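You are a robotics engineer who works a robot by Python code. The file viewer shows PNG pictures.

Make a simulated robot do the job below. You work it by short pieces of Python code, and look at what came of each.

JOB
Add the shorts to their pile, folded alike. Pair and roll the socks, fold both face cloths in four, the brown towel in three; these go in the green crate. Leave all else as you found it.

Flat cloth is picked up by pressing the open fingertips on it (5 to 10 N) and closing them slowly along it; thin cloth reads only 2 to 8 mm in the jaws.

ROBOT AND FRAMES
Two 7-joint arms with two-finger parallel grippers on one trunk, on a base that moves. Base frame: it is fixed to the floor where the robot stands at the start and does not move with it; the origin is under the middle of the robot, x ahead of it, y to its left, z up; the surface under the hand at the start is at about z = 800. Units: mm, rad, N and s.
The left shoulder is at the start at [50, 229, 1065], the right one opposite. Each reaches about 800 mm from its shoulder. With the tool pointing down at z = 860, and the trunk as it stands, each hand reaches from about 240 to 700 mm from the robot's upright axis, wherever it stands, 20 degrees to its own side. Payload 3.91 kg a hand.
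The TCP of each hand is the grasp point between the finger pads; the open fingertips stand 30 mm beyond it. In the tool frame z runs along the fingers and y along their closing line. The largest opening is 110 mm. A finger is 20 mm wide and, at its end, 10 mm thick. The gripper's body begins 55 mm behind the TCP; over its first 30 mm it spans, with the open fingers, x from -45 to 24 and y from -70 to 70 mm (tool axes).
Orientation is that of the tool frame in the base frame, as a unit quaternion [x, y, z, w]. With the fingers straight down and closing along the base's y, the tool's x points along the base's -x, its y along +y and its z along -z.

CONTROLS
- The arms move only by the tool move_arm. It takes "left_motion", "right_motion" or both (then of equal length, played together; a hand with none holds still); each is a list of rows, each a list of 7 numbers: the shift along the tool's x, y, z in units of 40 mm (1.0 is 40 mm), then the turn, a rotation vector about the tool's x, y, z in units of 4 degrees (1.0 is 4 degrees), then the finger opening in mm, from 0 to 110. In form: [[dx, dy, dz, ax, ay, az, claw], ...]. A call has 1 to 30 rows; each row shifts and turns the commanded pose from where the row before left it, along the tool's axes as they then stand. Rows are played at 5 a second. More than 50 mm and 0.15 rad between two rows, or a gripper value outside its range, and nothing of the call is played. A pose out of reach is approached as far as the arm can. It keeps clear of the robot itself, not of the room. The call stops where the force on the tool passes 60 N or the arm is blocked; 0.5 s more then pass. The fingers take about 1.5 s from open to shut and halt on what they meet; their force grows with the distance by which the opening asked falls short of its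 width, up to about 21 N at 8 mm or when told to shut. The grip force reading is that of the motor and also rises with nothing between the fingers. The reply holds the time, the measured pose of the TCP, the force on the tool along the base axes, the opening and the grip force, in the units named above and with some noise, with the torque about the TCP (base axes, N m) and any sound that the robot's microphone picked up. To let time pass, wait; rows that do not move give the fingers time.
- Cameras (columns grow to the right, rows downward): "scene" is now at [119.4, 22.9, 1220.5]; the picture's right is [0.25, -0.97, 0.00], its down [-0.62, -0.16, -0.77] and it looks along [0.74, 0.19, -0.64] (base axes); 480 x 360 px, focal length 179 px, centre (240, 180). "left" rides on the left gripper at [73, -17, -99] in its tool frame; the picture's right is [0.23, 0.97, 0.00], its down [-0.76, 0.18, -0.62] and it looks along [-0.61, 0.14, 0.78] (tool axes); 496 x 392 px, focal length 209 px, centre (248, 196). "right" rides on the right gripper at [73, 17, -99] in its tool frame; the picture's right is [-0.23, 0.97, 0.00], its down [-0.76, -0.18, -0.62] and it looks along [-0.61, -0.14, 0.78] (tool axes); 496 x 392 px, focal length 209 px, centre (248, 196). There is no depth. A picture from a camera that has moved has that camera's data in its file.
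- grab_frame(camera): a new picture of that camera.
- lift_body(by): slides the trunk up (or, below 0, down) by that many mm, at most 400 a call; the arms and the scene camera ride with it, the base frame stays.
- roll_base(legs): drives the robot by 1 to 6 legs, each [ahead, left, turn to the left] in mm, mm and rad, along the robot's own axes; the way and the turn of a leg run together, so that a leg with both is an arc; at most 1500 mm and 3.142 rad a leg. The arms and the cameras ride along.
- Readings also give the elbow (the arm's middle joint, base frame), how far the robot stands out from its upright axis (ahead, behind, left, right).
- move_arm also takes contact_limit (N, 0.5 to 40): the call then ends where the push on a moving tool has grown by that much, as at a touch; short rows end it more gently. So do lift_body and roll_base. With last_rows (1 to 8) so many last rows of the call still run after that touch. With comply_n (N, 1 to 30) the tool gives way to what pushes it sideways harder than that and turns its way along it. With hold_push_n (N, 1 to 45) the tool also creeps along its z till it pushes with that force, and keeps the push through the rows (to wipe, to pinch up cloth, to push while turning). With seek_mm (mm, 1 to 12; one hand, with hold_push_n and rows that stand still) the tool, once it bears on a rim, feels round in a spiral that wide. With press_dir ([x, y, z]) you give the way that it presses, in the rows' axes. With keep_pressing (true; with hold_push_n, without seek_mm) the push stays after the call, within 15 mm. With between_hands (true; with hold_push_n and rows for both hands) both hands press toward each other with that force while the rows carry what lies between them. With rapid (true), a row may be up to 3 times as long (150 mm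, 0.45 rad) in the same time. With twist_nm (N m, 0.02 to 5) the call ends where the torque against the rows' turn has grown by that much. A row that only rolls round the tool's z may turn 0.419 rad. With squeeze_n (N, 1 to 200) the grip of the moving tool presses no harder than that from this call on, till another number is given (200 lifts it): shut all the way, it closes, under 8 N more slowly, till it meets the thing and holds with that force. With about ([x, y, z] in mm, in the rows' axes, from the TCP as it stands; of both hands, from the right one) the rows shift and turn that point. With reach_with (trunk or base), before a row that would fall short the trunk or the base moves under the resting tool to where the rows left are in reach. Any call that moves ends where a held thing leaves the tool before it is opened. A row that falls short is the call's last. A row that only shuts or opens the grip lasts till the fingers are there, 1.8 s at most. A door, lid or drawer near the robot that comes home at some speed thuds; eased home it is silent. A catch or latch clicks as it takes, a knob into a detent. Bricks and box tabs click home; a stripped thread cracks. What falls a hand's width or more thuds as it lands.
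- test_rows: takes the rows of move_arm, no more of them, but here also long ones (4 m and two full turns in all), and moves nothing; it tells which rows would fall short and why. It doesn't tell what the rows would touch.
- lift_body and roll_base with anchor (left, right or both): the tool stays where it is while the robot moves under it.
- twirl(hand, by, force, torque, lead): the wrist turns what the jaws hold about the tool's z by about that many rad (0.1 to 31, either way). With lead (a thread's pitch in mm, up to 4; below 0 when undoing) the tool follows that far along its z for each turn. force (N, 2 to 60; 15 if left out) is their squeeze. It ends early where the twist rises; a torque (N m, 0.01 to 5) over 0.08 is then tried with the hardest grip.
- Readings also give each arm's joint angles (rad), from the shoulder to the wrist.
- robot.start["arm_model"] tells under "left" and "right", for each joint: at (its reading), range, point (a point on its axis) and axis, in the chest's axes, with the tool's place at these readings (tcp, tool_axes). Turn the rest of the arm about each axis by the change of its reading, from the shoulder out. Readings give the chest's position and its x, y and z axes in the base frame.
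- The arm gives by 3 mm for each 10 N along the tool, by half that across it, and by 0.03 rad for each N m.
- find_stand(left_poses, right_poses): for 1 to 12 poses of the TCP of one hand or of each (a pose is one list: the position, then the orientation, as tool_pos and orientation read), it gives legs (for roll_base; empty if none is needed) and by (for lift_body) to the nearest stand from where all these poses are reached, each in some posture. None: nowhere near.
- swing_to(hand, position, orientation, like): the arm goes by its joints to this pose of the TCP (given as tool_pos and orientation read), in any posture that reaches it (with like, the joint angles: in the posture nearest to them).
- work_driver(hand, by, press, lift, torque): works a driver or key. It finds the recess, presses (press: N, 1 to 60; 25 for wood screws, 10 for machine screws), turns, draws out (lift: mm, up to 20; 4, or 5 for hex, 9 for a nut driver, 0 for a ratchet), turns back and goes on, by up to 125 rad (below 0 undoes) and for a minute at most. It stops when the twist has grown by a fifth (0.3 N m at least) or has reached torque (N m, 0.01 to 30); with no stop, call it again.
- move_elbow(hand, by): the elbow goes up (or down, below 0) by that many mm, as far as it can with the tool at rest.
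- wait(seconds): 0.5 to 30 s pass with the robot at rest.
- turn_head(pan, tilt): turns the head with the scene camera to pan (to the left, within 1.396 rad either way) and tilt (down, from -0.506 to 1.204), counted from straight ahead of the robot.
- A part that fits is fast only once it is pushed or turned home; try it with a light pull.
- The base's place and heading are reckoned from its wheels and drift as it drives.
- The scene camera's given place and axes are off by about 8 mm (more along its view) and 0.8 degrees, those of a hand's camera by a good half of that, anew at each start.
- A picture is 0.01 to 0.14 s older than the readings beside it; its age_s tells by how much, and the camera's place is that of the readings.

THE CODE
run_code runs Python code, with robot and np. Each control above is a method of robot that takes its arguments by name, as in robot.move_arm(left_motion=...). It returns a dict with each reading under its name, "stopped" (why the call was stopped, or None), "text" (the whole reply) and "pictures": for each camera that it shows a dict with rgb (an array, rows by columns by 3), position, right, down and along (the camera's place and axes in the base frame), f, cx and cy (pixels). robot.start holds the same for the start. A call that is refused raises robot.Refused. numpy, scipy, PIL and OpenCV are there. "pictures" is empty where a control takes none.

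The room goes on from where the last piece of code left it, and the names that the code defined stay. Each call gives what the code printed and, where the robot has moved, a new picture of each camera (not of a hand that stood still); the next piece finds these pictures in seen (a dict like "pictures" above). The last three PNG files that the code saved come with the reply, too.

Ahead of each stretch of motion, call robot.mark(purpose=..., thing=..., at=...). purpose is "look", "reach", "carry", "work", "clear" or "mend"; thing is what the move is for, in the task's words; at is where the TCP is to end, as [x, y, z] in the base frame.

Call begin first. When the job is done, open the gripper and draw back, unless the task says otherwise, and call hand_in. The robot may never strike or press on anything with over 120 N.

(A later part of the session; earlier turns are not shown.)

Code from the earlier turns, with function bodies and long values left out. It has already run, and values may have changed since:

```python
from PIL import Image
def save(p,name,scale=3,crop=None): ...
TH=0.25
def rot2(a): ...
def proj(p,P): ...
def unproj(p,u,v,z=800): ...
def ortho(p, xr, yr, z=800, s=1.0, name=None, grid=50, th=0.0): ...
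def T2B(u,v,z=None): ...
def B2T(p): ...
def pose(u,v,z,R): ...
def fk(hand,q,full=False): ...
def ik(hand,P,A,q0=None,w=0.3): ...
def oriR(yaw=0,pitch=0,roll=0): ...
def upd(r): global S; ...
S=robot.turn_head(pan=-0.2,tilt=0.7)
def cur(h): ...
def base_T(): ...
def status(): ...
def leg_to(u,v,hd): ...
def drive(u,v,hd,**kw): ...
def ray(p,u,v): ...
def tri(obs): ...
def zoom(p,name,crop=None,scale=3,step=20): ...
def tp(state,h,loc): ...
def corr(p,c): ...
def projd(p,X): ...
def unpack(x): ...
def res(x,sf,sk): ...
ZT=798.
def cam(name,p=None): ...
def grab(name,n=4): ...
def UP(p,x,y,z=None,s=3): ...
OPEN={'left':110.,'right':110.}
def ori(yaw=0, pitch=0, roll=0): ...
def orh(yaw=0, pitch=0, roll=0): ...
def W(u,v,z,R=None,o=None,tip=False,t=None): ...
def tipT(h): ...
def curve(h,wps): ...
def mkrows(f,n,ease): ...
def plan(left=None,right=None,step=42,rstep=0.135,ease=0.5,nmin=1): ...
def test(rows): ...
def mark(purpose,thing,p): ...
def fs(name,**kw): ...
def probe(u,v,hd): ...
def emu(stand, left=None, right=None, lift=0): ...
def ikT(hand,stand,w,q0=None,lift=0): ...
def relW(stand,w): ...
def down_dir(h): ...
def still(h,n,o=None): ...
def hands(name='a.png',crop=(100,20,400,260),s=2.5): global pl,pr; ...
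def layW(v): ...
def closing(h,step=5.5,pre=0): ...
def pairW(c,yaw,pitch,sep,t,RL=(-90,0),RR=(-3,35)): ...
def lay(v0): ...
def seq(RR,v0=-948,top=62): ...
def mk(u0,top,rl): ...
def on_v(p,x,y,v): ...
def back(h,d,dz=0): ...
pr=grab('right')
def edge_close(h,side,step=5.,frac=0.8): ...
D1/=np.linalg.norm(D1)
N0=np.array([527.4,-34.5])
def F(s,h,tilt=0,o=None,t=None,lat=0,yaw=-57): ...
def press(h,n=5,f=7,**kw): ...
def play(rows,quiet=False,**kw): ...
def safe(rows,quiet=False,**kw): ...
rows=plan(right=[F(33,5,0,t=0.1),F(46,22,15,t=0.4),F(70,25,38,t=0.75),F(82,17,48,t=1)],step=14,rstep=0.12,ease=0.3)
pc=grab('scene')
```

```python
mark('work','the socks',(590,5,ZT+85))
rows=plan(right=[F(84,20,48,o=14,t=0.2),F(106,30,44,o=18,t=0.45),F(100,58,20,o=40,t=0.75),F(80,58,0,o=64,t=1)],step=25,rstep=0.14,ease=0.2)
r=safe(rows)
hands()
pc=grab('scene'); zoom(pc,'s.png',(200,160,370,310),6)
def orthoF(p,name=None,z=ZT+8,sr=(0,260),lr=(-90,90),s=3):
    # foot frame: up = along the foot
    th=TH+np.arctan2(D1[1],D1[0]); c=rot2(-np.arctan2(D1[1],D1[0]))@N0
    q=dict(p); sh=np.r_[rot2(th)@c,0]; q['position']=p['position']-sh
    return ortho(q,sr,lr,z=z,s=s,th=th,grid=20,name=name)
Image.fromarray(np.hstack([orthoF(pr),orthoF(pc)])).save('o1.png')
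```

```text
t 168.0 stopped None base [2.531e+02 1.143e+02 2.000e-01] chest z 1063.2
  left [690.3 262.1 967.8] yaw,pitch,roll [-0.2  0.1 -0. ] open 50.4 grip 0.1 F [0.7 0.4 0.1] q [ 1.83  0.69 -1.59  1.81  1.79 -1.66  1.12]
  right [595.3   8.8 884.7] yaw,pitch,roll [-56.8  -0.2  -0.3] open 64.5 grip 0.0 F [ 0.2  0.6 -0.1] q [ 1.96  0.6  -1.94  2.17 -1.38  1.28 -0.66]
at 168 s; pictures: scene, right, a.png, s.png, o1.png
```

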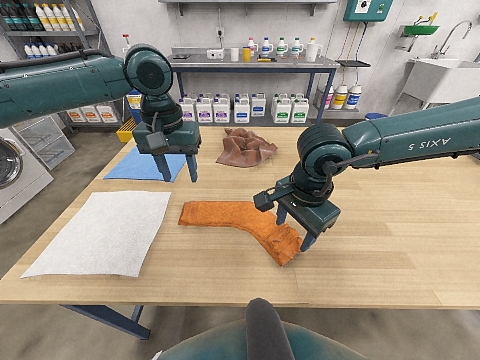

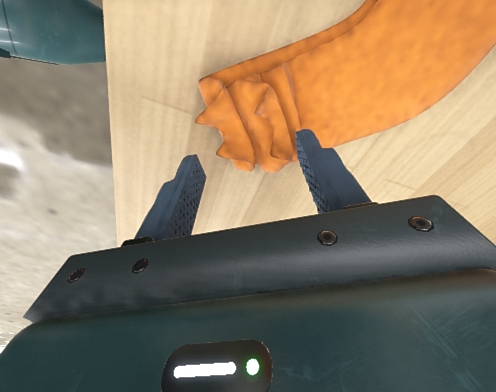

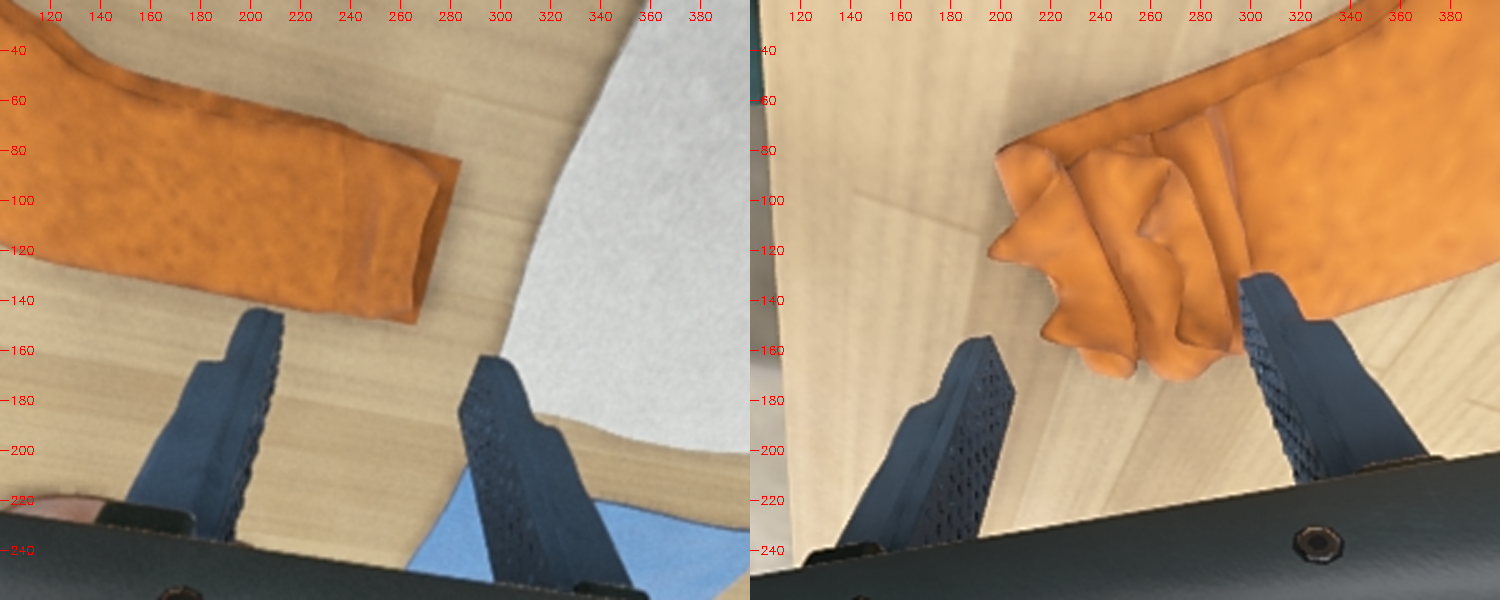

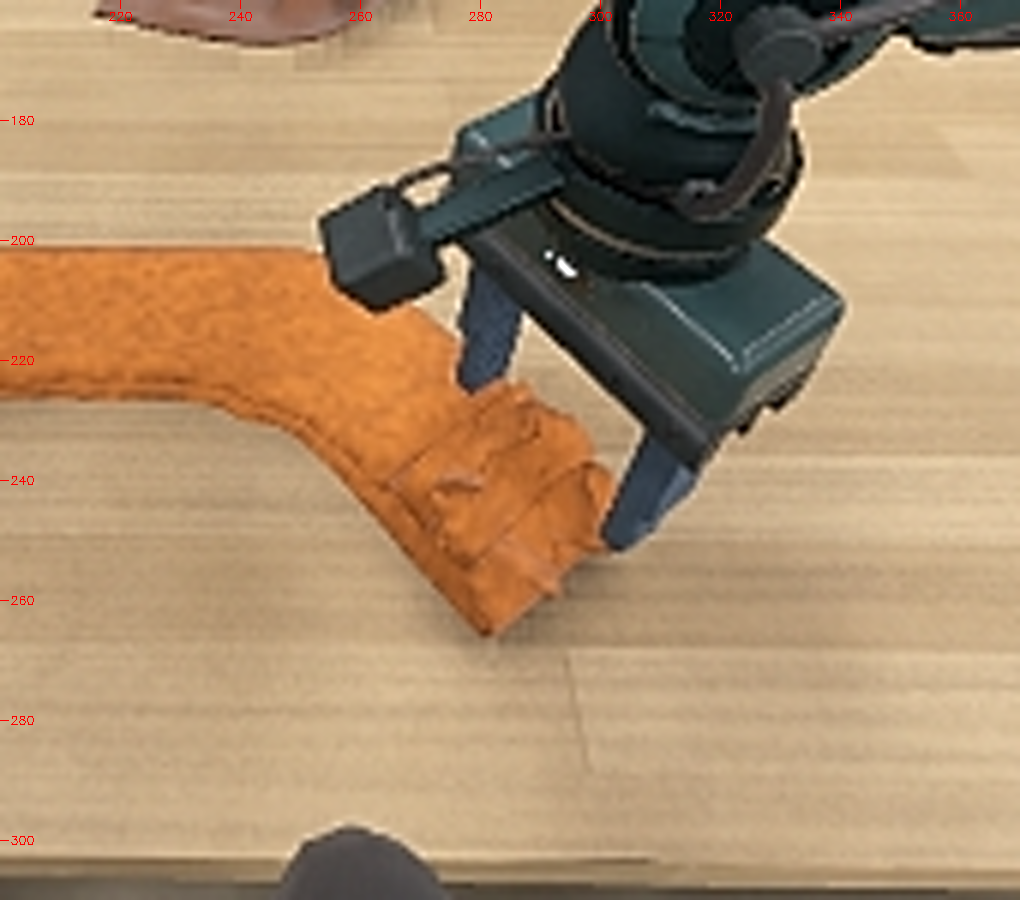

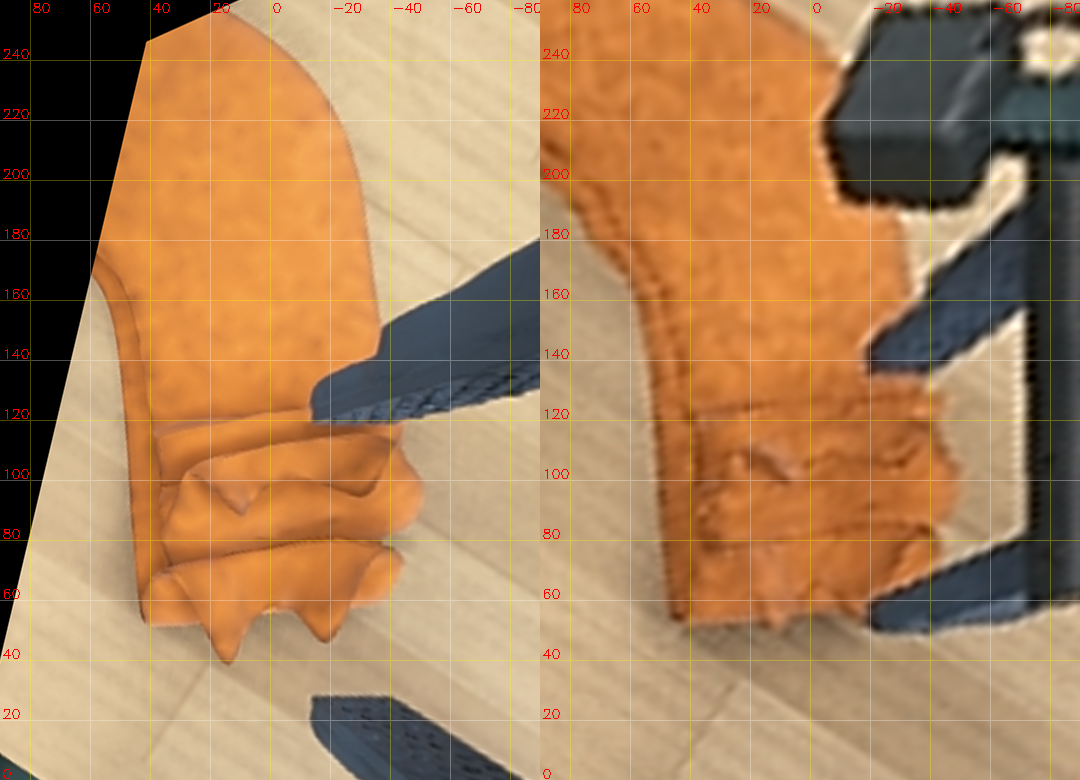

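```python
def K(org,ang,s_r,h_r,o,th,t=None,lat=0,oo=None):
    # org: origin in table frame, ang: rolling direction (deg from +u toward +v); rear pad edge at (s_r,h_r); lat>0 to the left of the direction
    a=np.radians(ang); d=np.array([np.cos(a),np.sin(a)]); n=np.array([-d[1],d[0]]); r_=np.radians(th)
    s=s_r+o/2*np.cos(r_); h=h_r-o/2*np.sin(r_); p=np.array(org)+s*d+lat*n
    return W(p[0],p[1],ZT+h,orh(ang-90,0,-th),o=o if oo is None else oo,tip=True,t=t)
A1=33.
mark('work','the socks',(625,28,ZT+40))
rows=plan(right=[K(N0,A1,36,30,68,-22,lat=3),K(N0,A1,37,4.5,68,-25,lat=3)],step=18,rstep=0.12,ease=0.3)
r=safe(rows,quiet=True)
rows=plan(right=[K(N0,A1,58,3.5,48,-18,t=0.36,lat=3),K(N0,A1,76,2,30,-8,t=0.7,lat=3),K(N0,A1,92,3,14,0,t=1,lat=3)],nmin=11,ease=0)
r=safe(rows)
hands('b.png')
pc=grab('scene'); zoom(pc,'s.png',(200,160,370,310),6)
```

```text
Traceback (most recent call last):
  File "code57", line 10, in <module>
    r=safe(rows,quiet=True)
  File "code55", line 19, in safe
    if 'every row' not in txt: raise RuntimeError(txt)
                               ^^^^^^^^^^^^^^^^^^^^^^^
RuntimeError: right hand would fall short: row 6, 7 (row 6: joint 4 at its end (1 is at the shoulder); short by 6.0 mm and 0.035 rad; the last pose is in reach with the trunk moved by 50.0 mm; with reach_with the robot looks for a place from which the rows are in reach)
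at 168 s; pictures: scene
```

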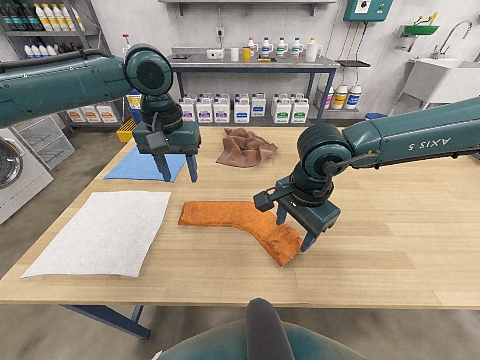

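```python
status()
mark('work','the socks',(625,28,ZT+40))
rows=plan(right=[K(N0,A1,36,30,68,-17,lat=3),K(N0,A1,38,4,68,-20,lat=3)],step=18,rstep=0.12,ease=0.3)
r=safe(rows,quiet=True)
rows=plan(right=[K(N0,A1,58,3,48,-15,t=0.36,lat=3),K(N0,A1,76,2,30,-7,t=0.7,lat=3),K(N0,A1,92,3,14,0,t=1,lat=3)],nmin=11,ease=0)
r=safe(rows)
hands('b.png')
pc=grab('scene'); zoom(pc,'s.png',(200,160,370,310),6)
```

```text
t 168.0 stopped None base [2.531e+02 1.143e+02 2.000e-01] chest z 1063.2
  left [690.3 262.1 967.8] yaw,pitch,roll [-0.2  0.1 -0. ] open 50.4 grip 0.1 F [0.7 0.4 0.1] q [ 1.83  0.69 -1.59  1.81  1.79 -1.66  1.12]
  right [595.3   8.8 884.7] yaw,pitch,roll [-56.8  -0.2  -0.3] open 64.5 grip 0.0 F [ 0.2  0.6 -0.1] q [ 1.96  0.6  -1.94  2.17 -1.38  1.28 -0.66]
t 172.1 stopped None base [2.530e+02 1.143e+02 2.000e-01] chest z 1063.3
  left [690.  261.9 967.8] yaw,pitch,roll [-0.2  0.2 -0. ] open 50.4 grip 0.0 F [0.7 0.1 0.2] q [ 1.83  0.69 -1.59  1.81  1.79 -1.66  1.12]
  right [609.   21.5 833.5] yaw,pitch,roll [-57.1   0.   -0.2] open 13.6 grip 0.9 F [-1.2 -0.3  5.4] q [ 1.84  0.53 -2.    2.1  -1.51  1.21 -0.63]
at 173 s; pictures: scene, right, b.png, s.png
```

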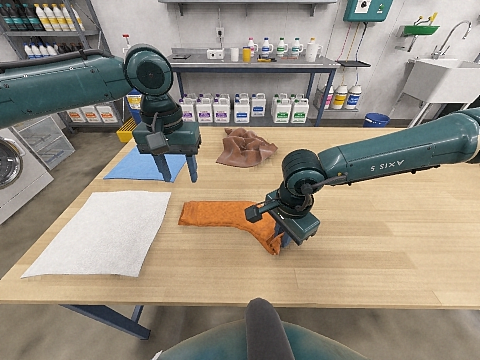

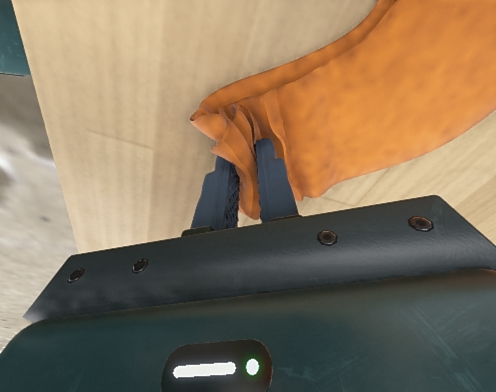

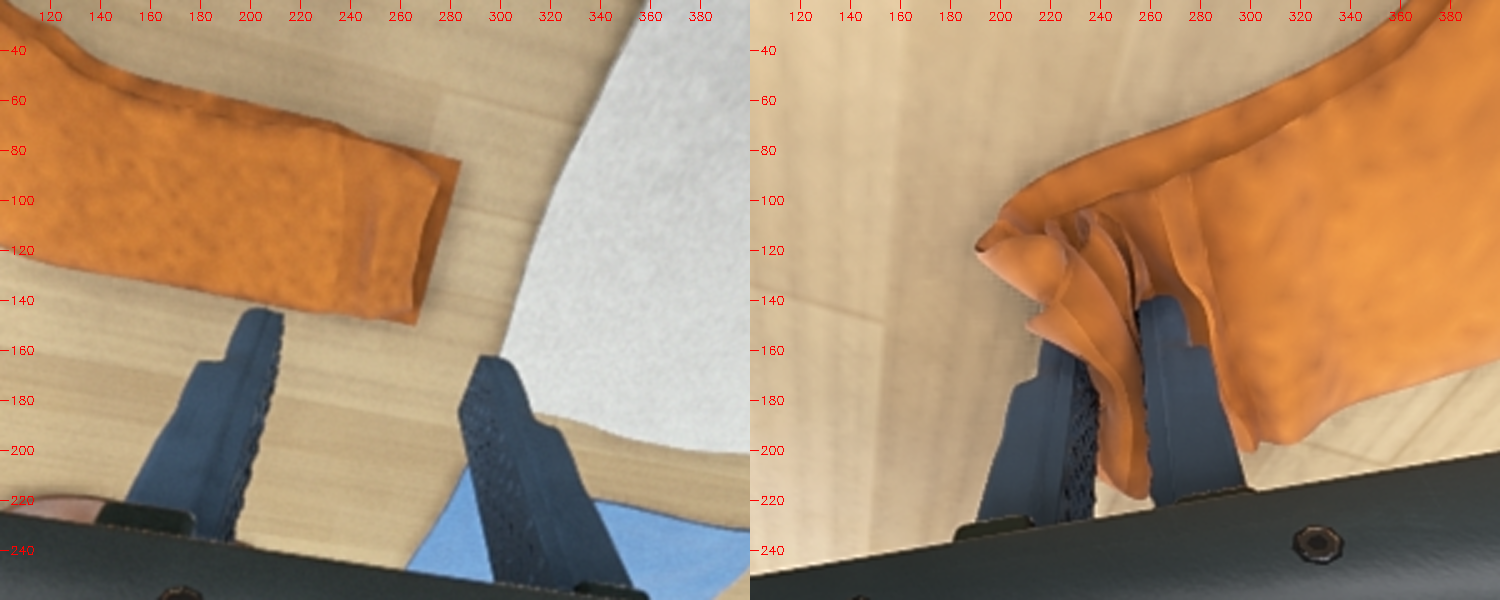

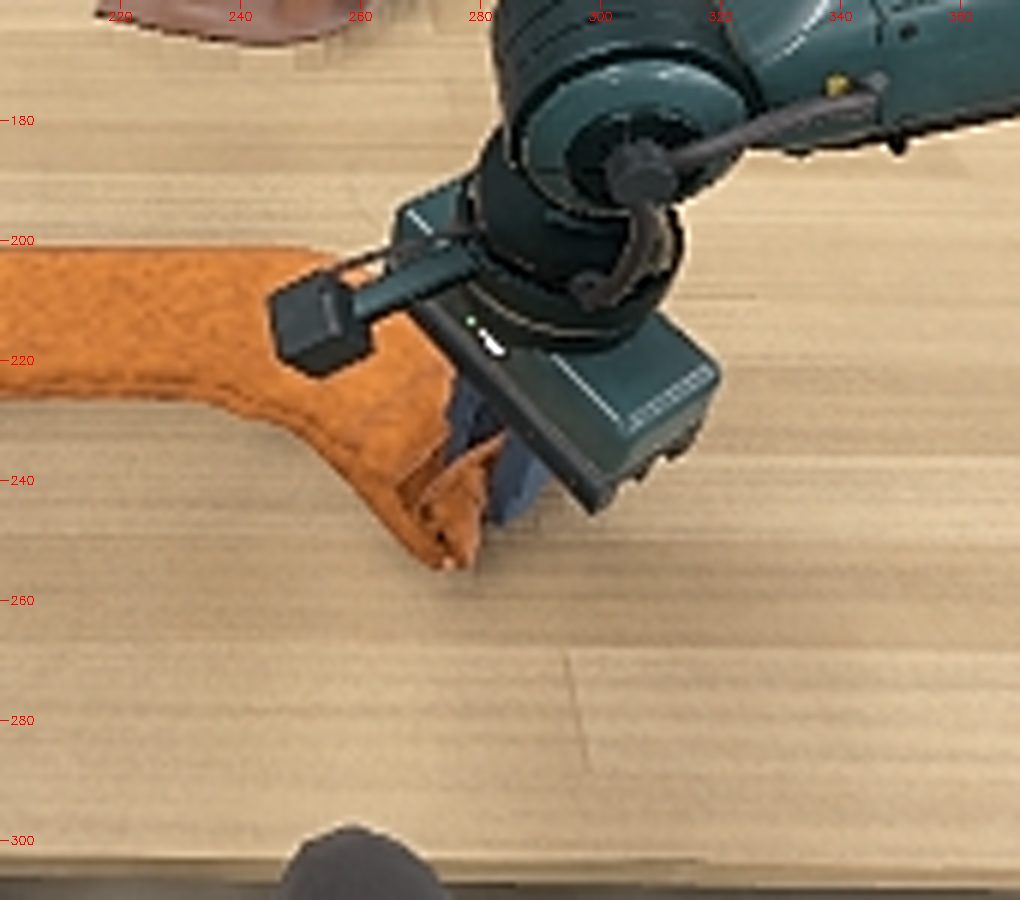

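```python
def C(org,ang,s,h,th,o=None,t=None,lat=0):
    a=np.radians(ang); d=np.array([np.cos(a),np.sin(a)]); n=np.array([-d[1],d[0]]); p=np.array(org)+s*d+lat*n
    return W(p[0],p[1],ZT+h,orh(ang-90,0,-th),o=o,tip=True,t=t)
rows=plan(right=[C(N0,A1,100,10,6,o=8,t=0.2,lat=3),C(N0,A1,104,18,26,o=8,t=0.55,lat=4),C(N0,A1,112,20,50,o=8,t=1,lat=5)],step=14,rstep=0.13,ease=0.3)
r=safe(rows)
hands('b.png')
```

```text
t 175.6 stopped None base [2.531e+02 1.143e+02 2.000e-01] chest z 1062.4
  left [689.8 261.8 968. ] yaw,pitch,roll [-0.2  0.2 -0. ] open 50.4 grip 0.1 F [0.4 0.3 0.4] q [ 1.83  0.69 -1.59  1.81  1.8  -1.66  1.12]
  right [638.6  43.1 835.3] yaw,pitch,roll [-67.6 -45.  -24.3] open 8.8 grip 2.8 F [-0.4  0.1  0.5] q [ 1.63  0.05 -2.03  1.2  -0.92  1.94 -1.06]
at 176 s; pictures: scene, right, b.png
```

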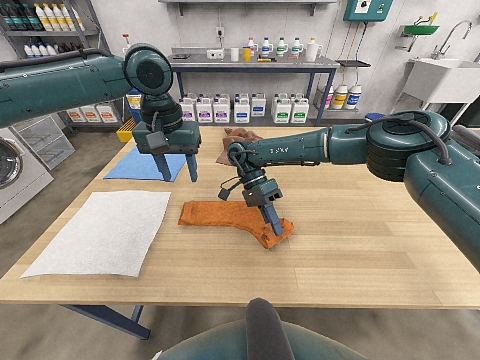

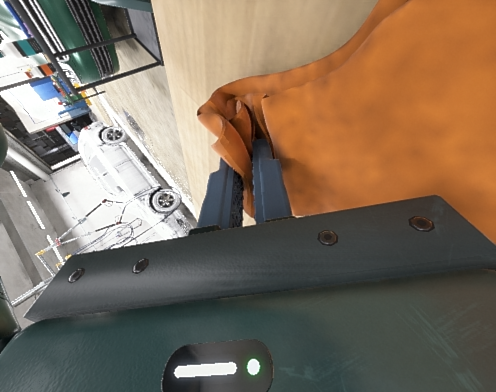

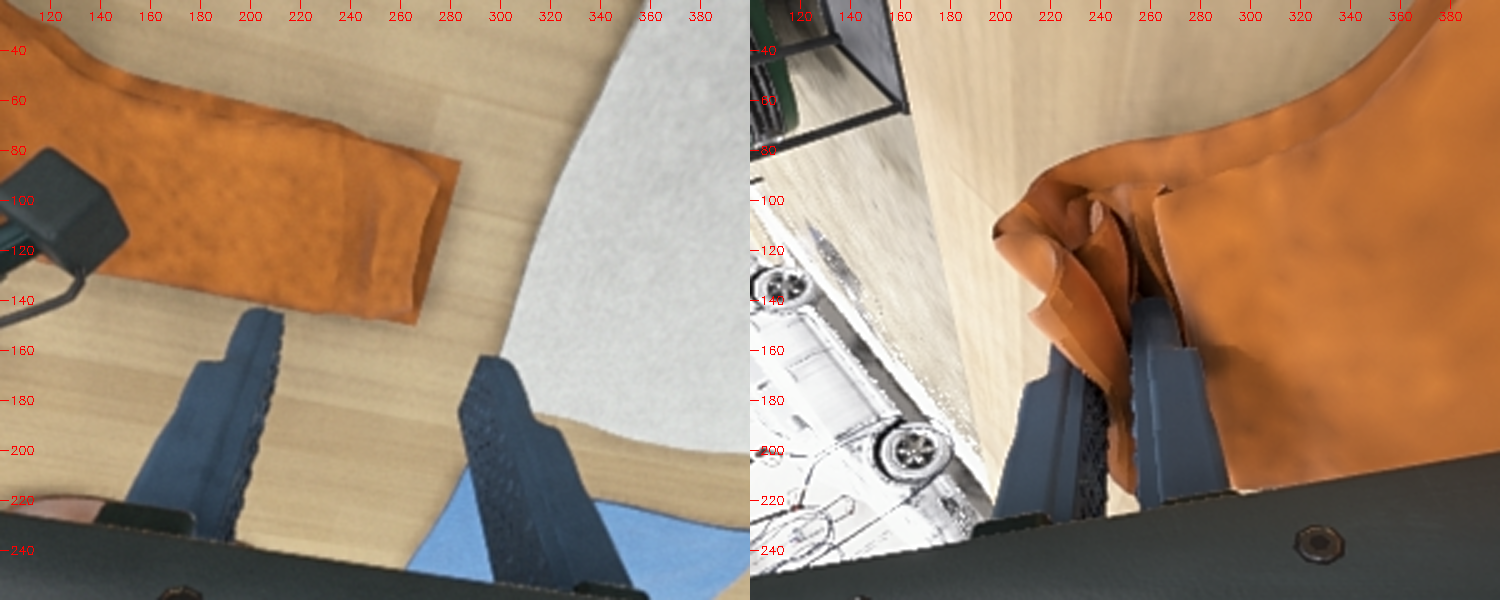

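```python
rows=plan(right=[C(N0,A1,128,20,48,o=18,t=0.2,lat=5),C(N0,A1,158,21,40,o=22,t=0.45,lat=5),C(N0,A1,162,50,22,o=40,t=0.7,lat=5),C(N0,A1,128,62,0,o=62,t=1,lat=5)],step=20,rstep=0.14,ease=0.2)
r=safe(rows)
hands()
pc=grab('scene'); zoom(pc,'s.png',(180,150,350,300),6)
Image.fromarray(np.hstack([orthoF(pr,sr=(40,300),lr=(-70,110)),orthoF(pc,sr=(40,300),lr=(-70,110))])).save('o1.png')
```

```text
t 178.0 stopped None base [2.531e+02 1.143e+02 2.000e-01] chest z 1063.4
  left [689.9 262.1 967.9] yaw,pitch,roll [-0.2  0.1 -0. ] open 50.4 grip 0.1 F [ 0.2 -0.3  0.3] q [ 1.83  0.69 -1.59  1.81  1.79 -1.66  1.12]
  right [631.7  39.4 889.7] yaw,pitch,roll [-56.9   0.1   0.2] open 62.0 grip 0.1 F [ 0.1  0.4 -0.4] q [ 1.95  0.48 -1.93  2.   -1.33  1.28 -0.72]
at 178 s; pictures: scene, right, a.png, s.png, o1.png
```

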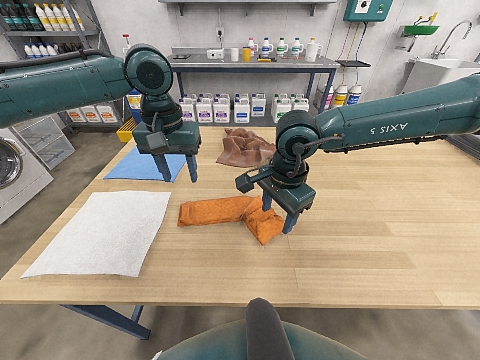

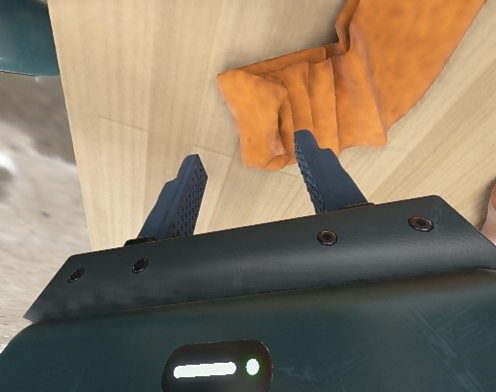

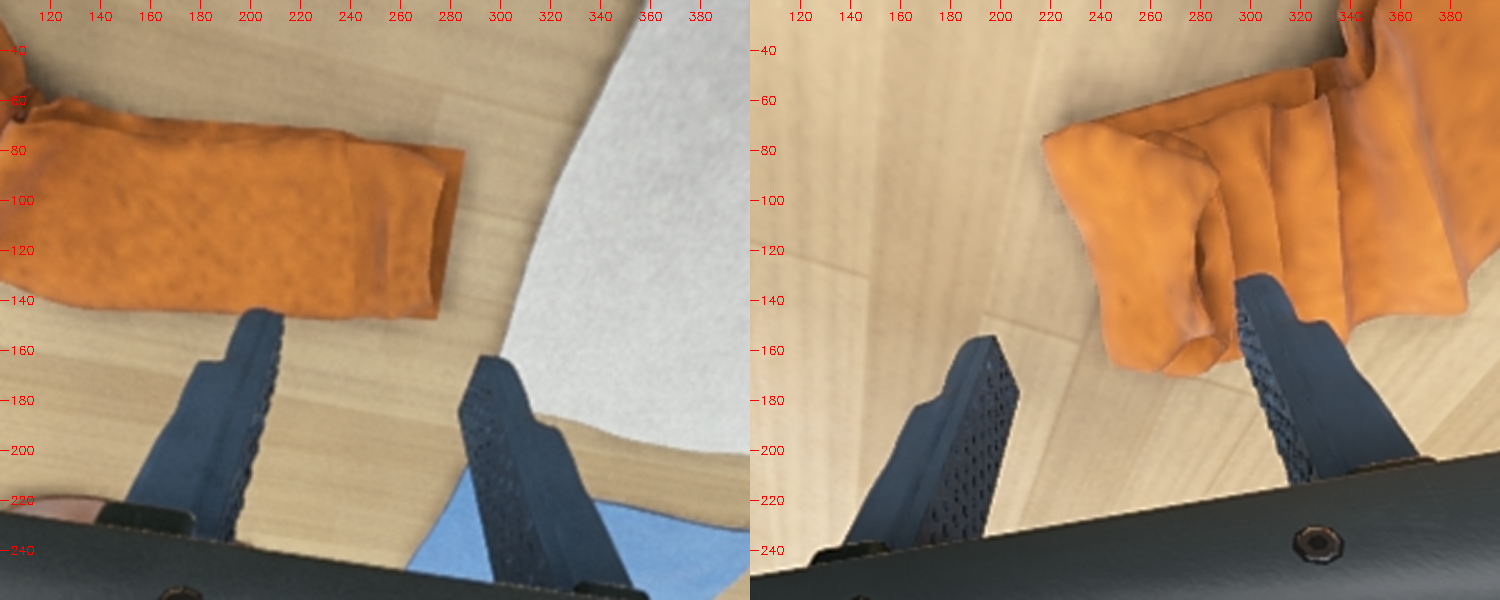

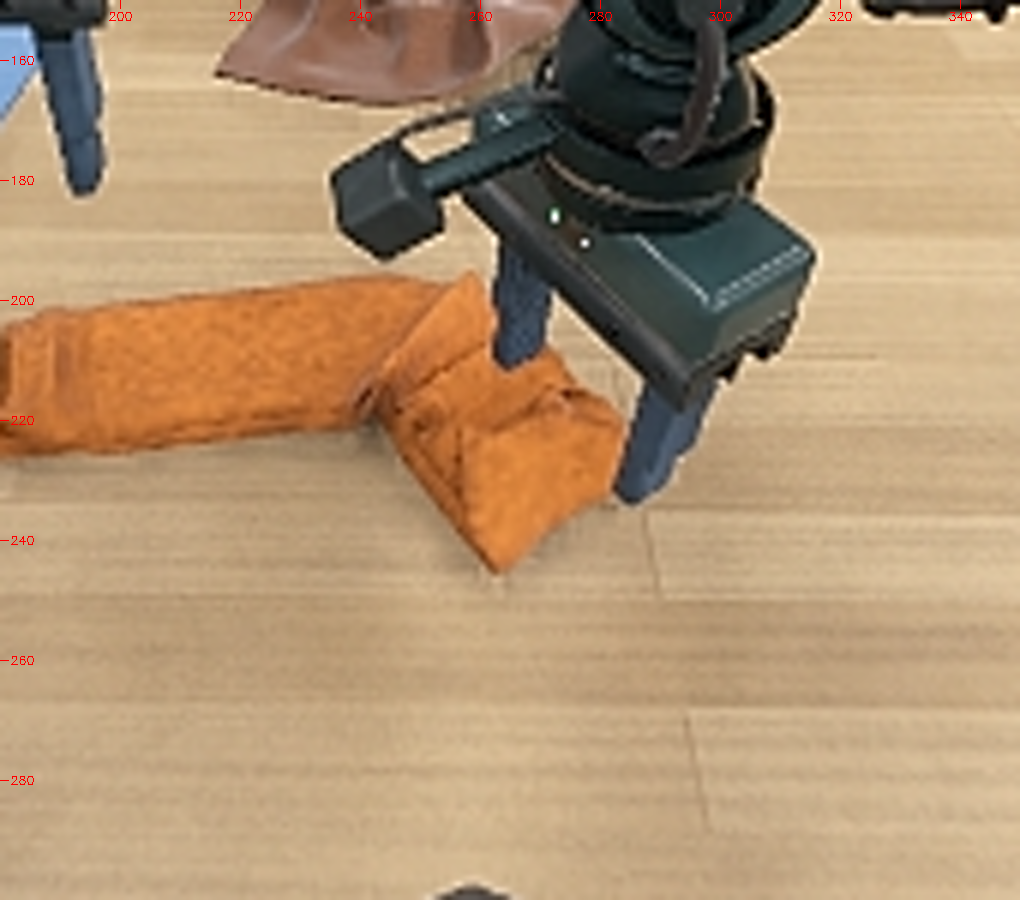

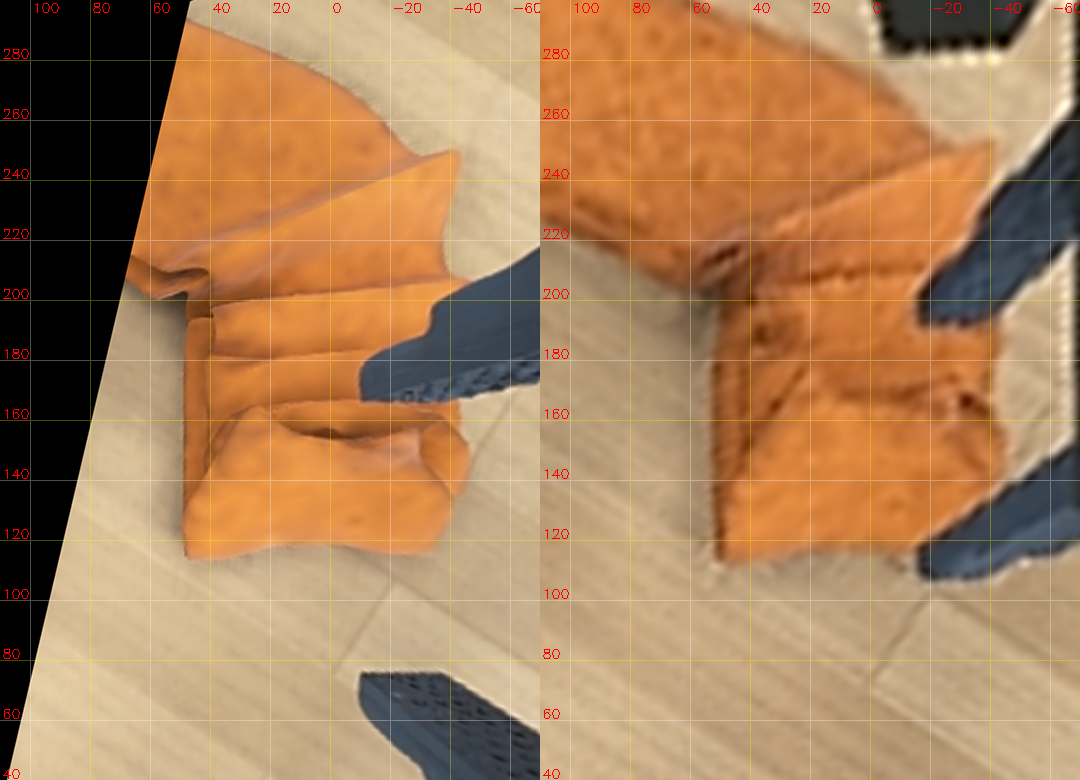

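```python
ortho(pc,(550,850),(-30,370),z=ZT+5,s=2.5,name='o1.png',th=TH)
mark('work','the socks',(660,60,ZT+35))
rows=plan(right=[K(N0,A1,102,30,70,-17,lat=6),K(N0,A1,104,4,70,-22,lat=6)],left=[W(705,222,ZT+45,orh(-5),o=24,tip=True)],step=22,rstep=0.12,ease=0.3)
r=safe(rows,quiet=True)
rows=plan(right=[K(N0,A1,122,3,50,-16,t=0.36,lat=6),K(N0,A1,139,2,32,-8,t=0.7,lat=6),K(N0,A1,155,4,13,0,t=1,lat=6)],nmin=11,ease=0)
r=safe(rows)
hands('b.png',crop=(60,0,420,260),s=2.1)
```

```text
t 182.2 stopped None base [2.531e+02 1.143e+02 2.000e-01] chest z 1062.1
  left [704.8 221.8 872.6] yaw,pitch,roll [-4.8  0.   0.1] open 24.2 grip 0.0 F [0.  0.2 0.1] q [ 1.67  0.56 -1.7   1.75  1.64 -1.49  1.09]
  right [660.   57.7 831.8] yaw,pitch,roll [-57.2   0.1   0.1] open 12.5 grip 1.4 F [0.1 0.2 1.2] q [ 1.83  0.38 -2.    1.85 -1.42  1.19 -0.75]
at 182 s; pictures: scene, right, left, o1.png, b.png
```

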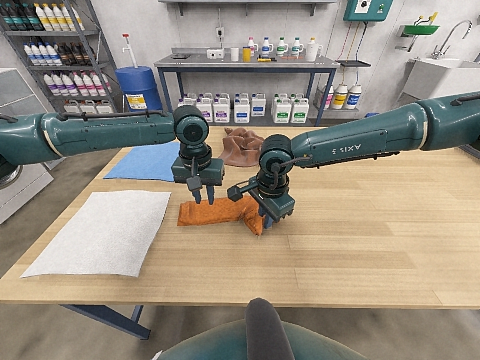

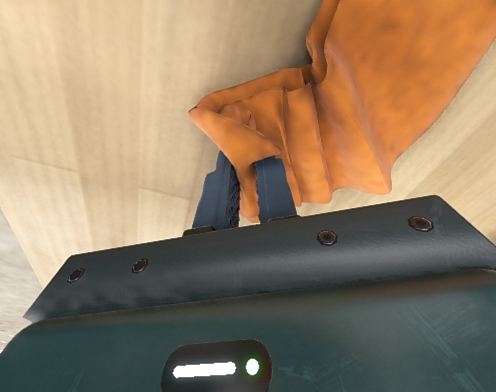

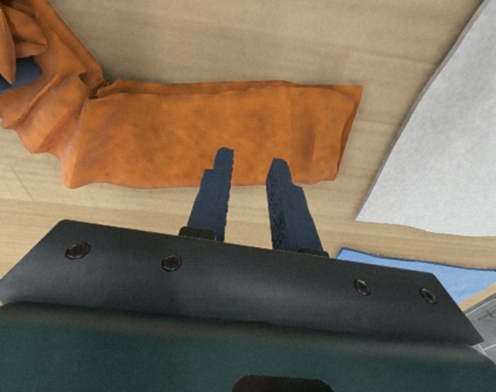

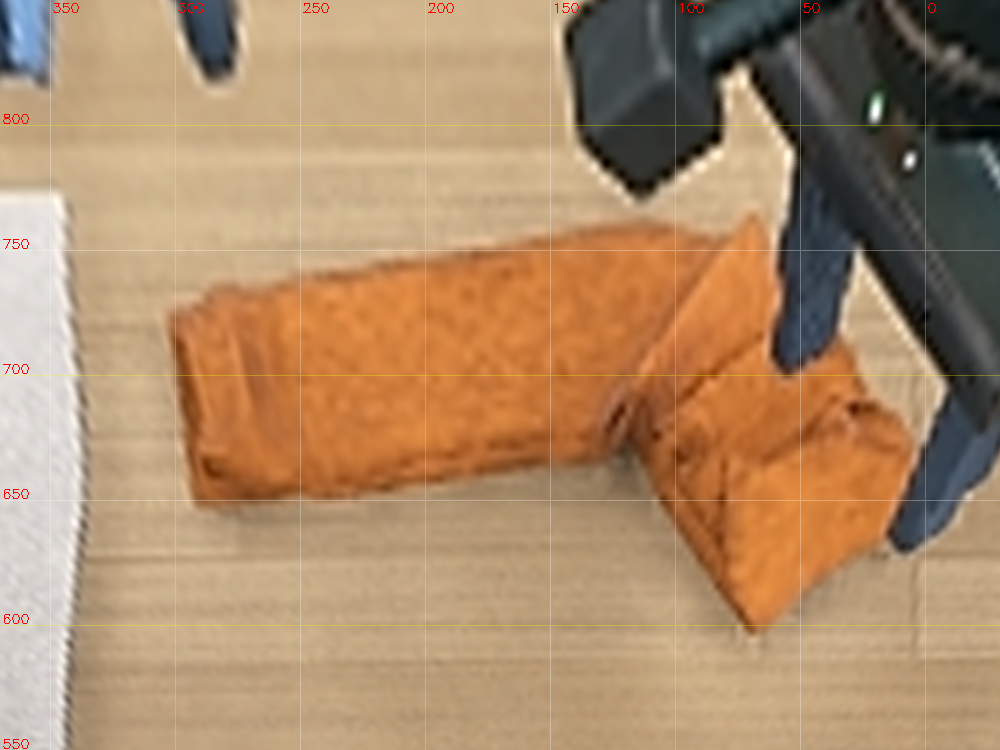

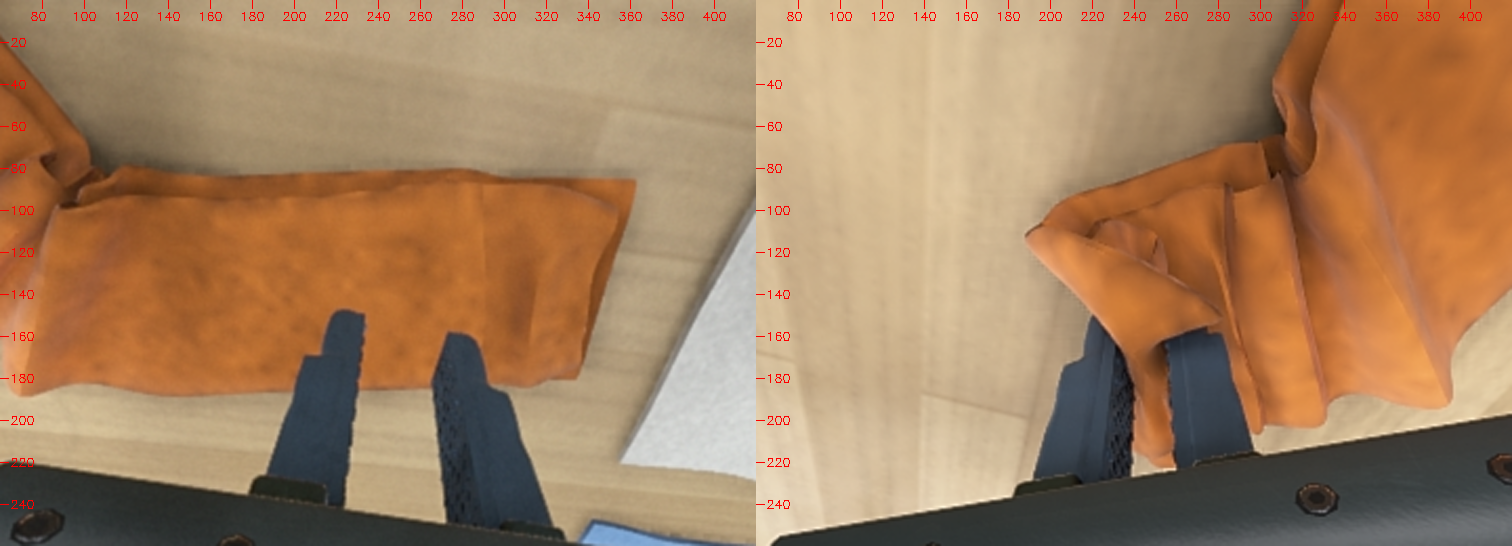

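```python
mark('mend','the socks',(693,255,ZT+34))
r=safe(plan(left=[W(697,222,ZT+14,tip=True)],right=[C(N0,A1,159,9,0,o=4,lat=6)],step=20,nmin=3),quiet=True)
press('left',f=3)
r=safe(plan(right=[C(N0,A1,135,10,0,lat=6)],step=8,ease=0),quiet=True)
p=tipT('left')
r=play(plan(left=[W(p[0]-3,p[1]+28,p[2],tip=True)],step=7,ease=0),hold_push_n=3)
hands('b.png',crop=(60,0,420,260),s=2.1)
pc=grab('scene'); zoom(pc,'s.png',(160,150,330,270),7)
```

```text
pressed left [697.  222.  804.3] [0.0, 0.5, 2.5]
t 187.9 stopped None base [2.531e+02 1.143e+02 2.000e-01] chest z 1062.1
  left [694.  248.9 834. ] yaw,pitch,roll [-4.8  0.   0.1] open 24.2 grip 0.2 F [ 0.7 -1.   2.8] q [ 1.6   0.65 -1.73  1.82  1.56 -1.43  1.08]
  right [636.8  44.5 838. ] yaw,pitch,roll [-56.8   0.1  -0.2] open 8.1 grip 10.9 F [ 0.1  0.5 -0.1] q [ 1.86  0.43 -2.01  1.96 -1.44  1.19 -0.7 ]
at 188 s; pictures: scene, right, left, b.png, s.png
```

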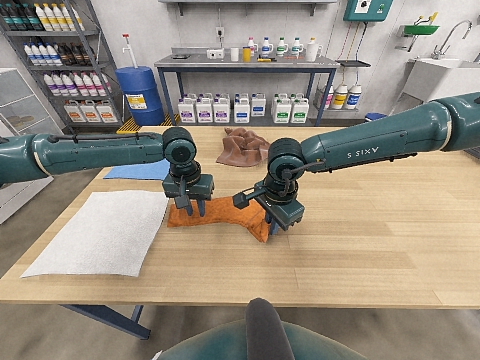

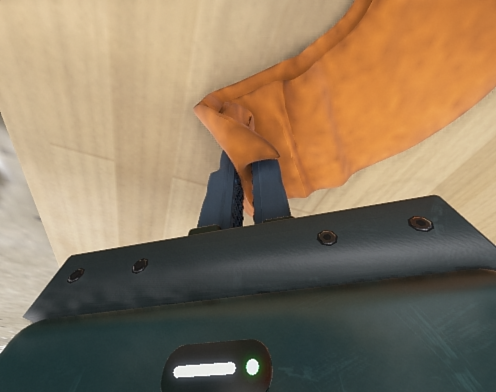

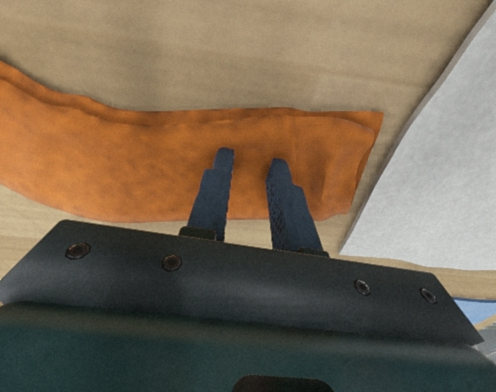

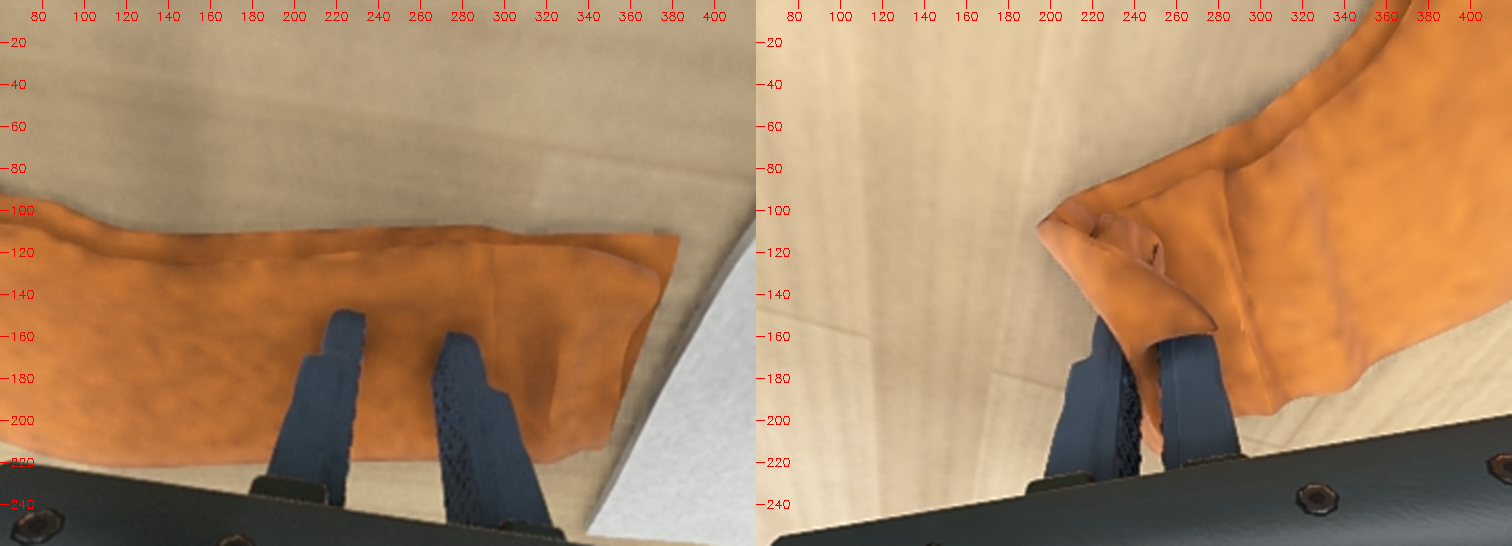

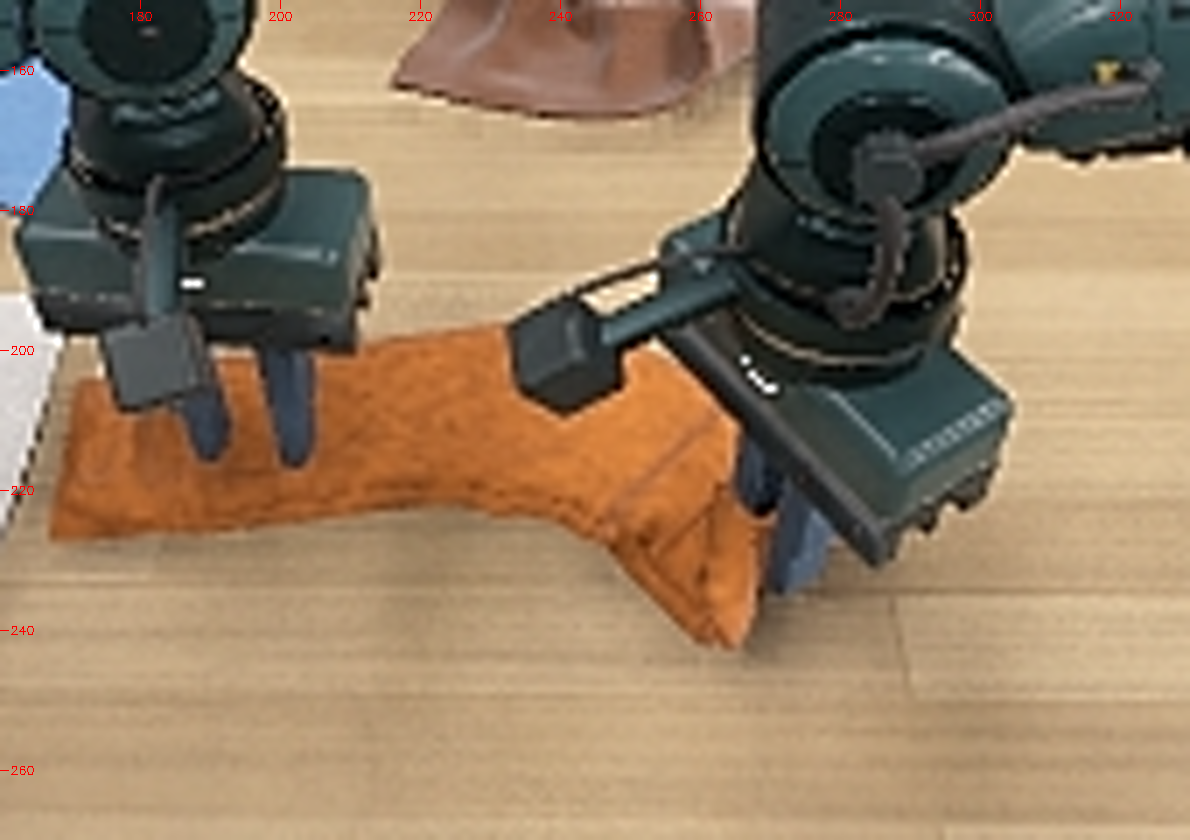

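```python
O=tipT('right')[:2]
mark('work','the socks',(665,75,ZT+45))
r=safe(plan(left=[W(694,252,ZT+40,tip=True,t=0.3),W(700,350,ZT+150,orh(0),o=40,tip=True,t=1)],right=[C(O,36,3,16,8,t=0.3),C(O,41,14,24,28,t=0.65),C(O,47,27,22,48,t=1)],step=30,rstep=0.13,ease=0.3))
hands('b.png',crop=(60,0,420,260),s=2.1)
rows=plan(right=[C(O,47,36,26,47,o=15,t=0.2),C(O,47,58,31,42,o=18,t=0.42),C(O,50,66,55,22,o=26,t=0.7),C(O,55,30,64,0,o=32,t=1)],step=20,rstep=0.14,ease=0.2)
r=safe(rows)
hands(crop=(60,0,420,260),s=2.1)
pc=grab('scene')
a=ortho(pr,(570,790),(0,260),z=ZT+10,s=3,th=TH,grid=20);b=ortho(pc,(570,790),(0,260),z=ZT+10,s=3,th=TH,grid=20)
Image.fromarray(np.hstack([a,b])).save('o1.png')
```

```text
t 190.4 stopped None base [2.530e+02 1.143e+02 2.000e-01] chest z 1062.1
  left [701.2 351.2 976.9] yaw,pitch,roll [-0.3 -0.3  0. ] open 40.5 grip 0.0 F [ 0.5 -0.1  0.3] q [ 1.84  0.9  -1.59  1.78  1.78 -1.72  0.89]
  right [671.3  80.4 840.4] yaw,pitch,roll [-54.5 -37.1 -32.7] open 7.7 grip 10.7 F [-0.2 -0.1  0.1] q [ 1.62 -0.16 -2.07  0.94 -1.03  2.02 -1.35]
t 192.8 stopped None base [2.531e+02 1.143e+02 2.000e-01] chest z 1063.0
  left [701.1 351.5 976.6] yaw,pitch,roll [-0.3 -0.2  0. ] open 40.5 grip 0.1 F [ 0.6  0.4 -0.2] q [ 1.84  0.9  -1.59  1.78  1.78 -1.72  0.89]
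  right [653.4  68.8 892.3] yaw,pitch,roll [-35.2   0.2   0.3] open 31.9 grip 0.0 F [0.4 0.2 0. ] q [ 1.93  0.38 -1.91  1.86 -1.31  1.28 -1.13]
at 193 s; pictures: scene, right, left, b.png, a.png, o1.png
```

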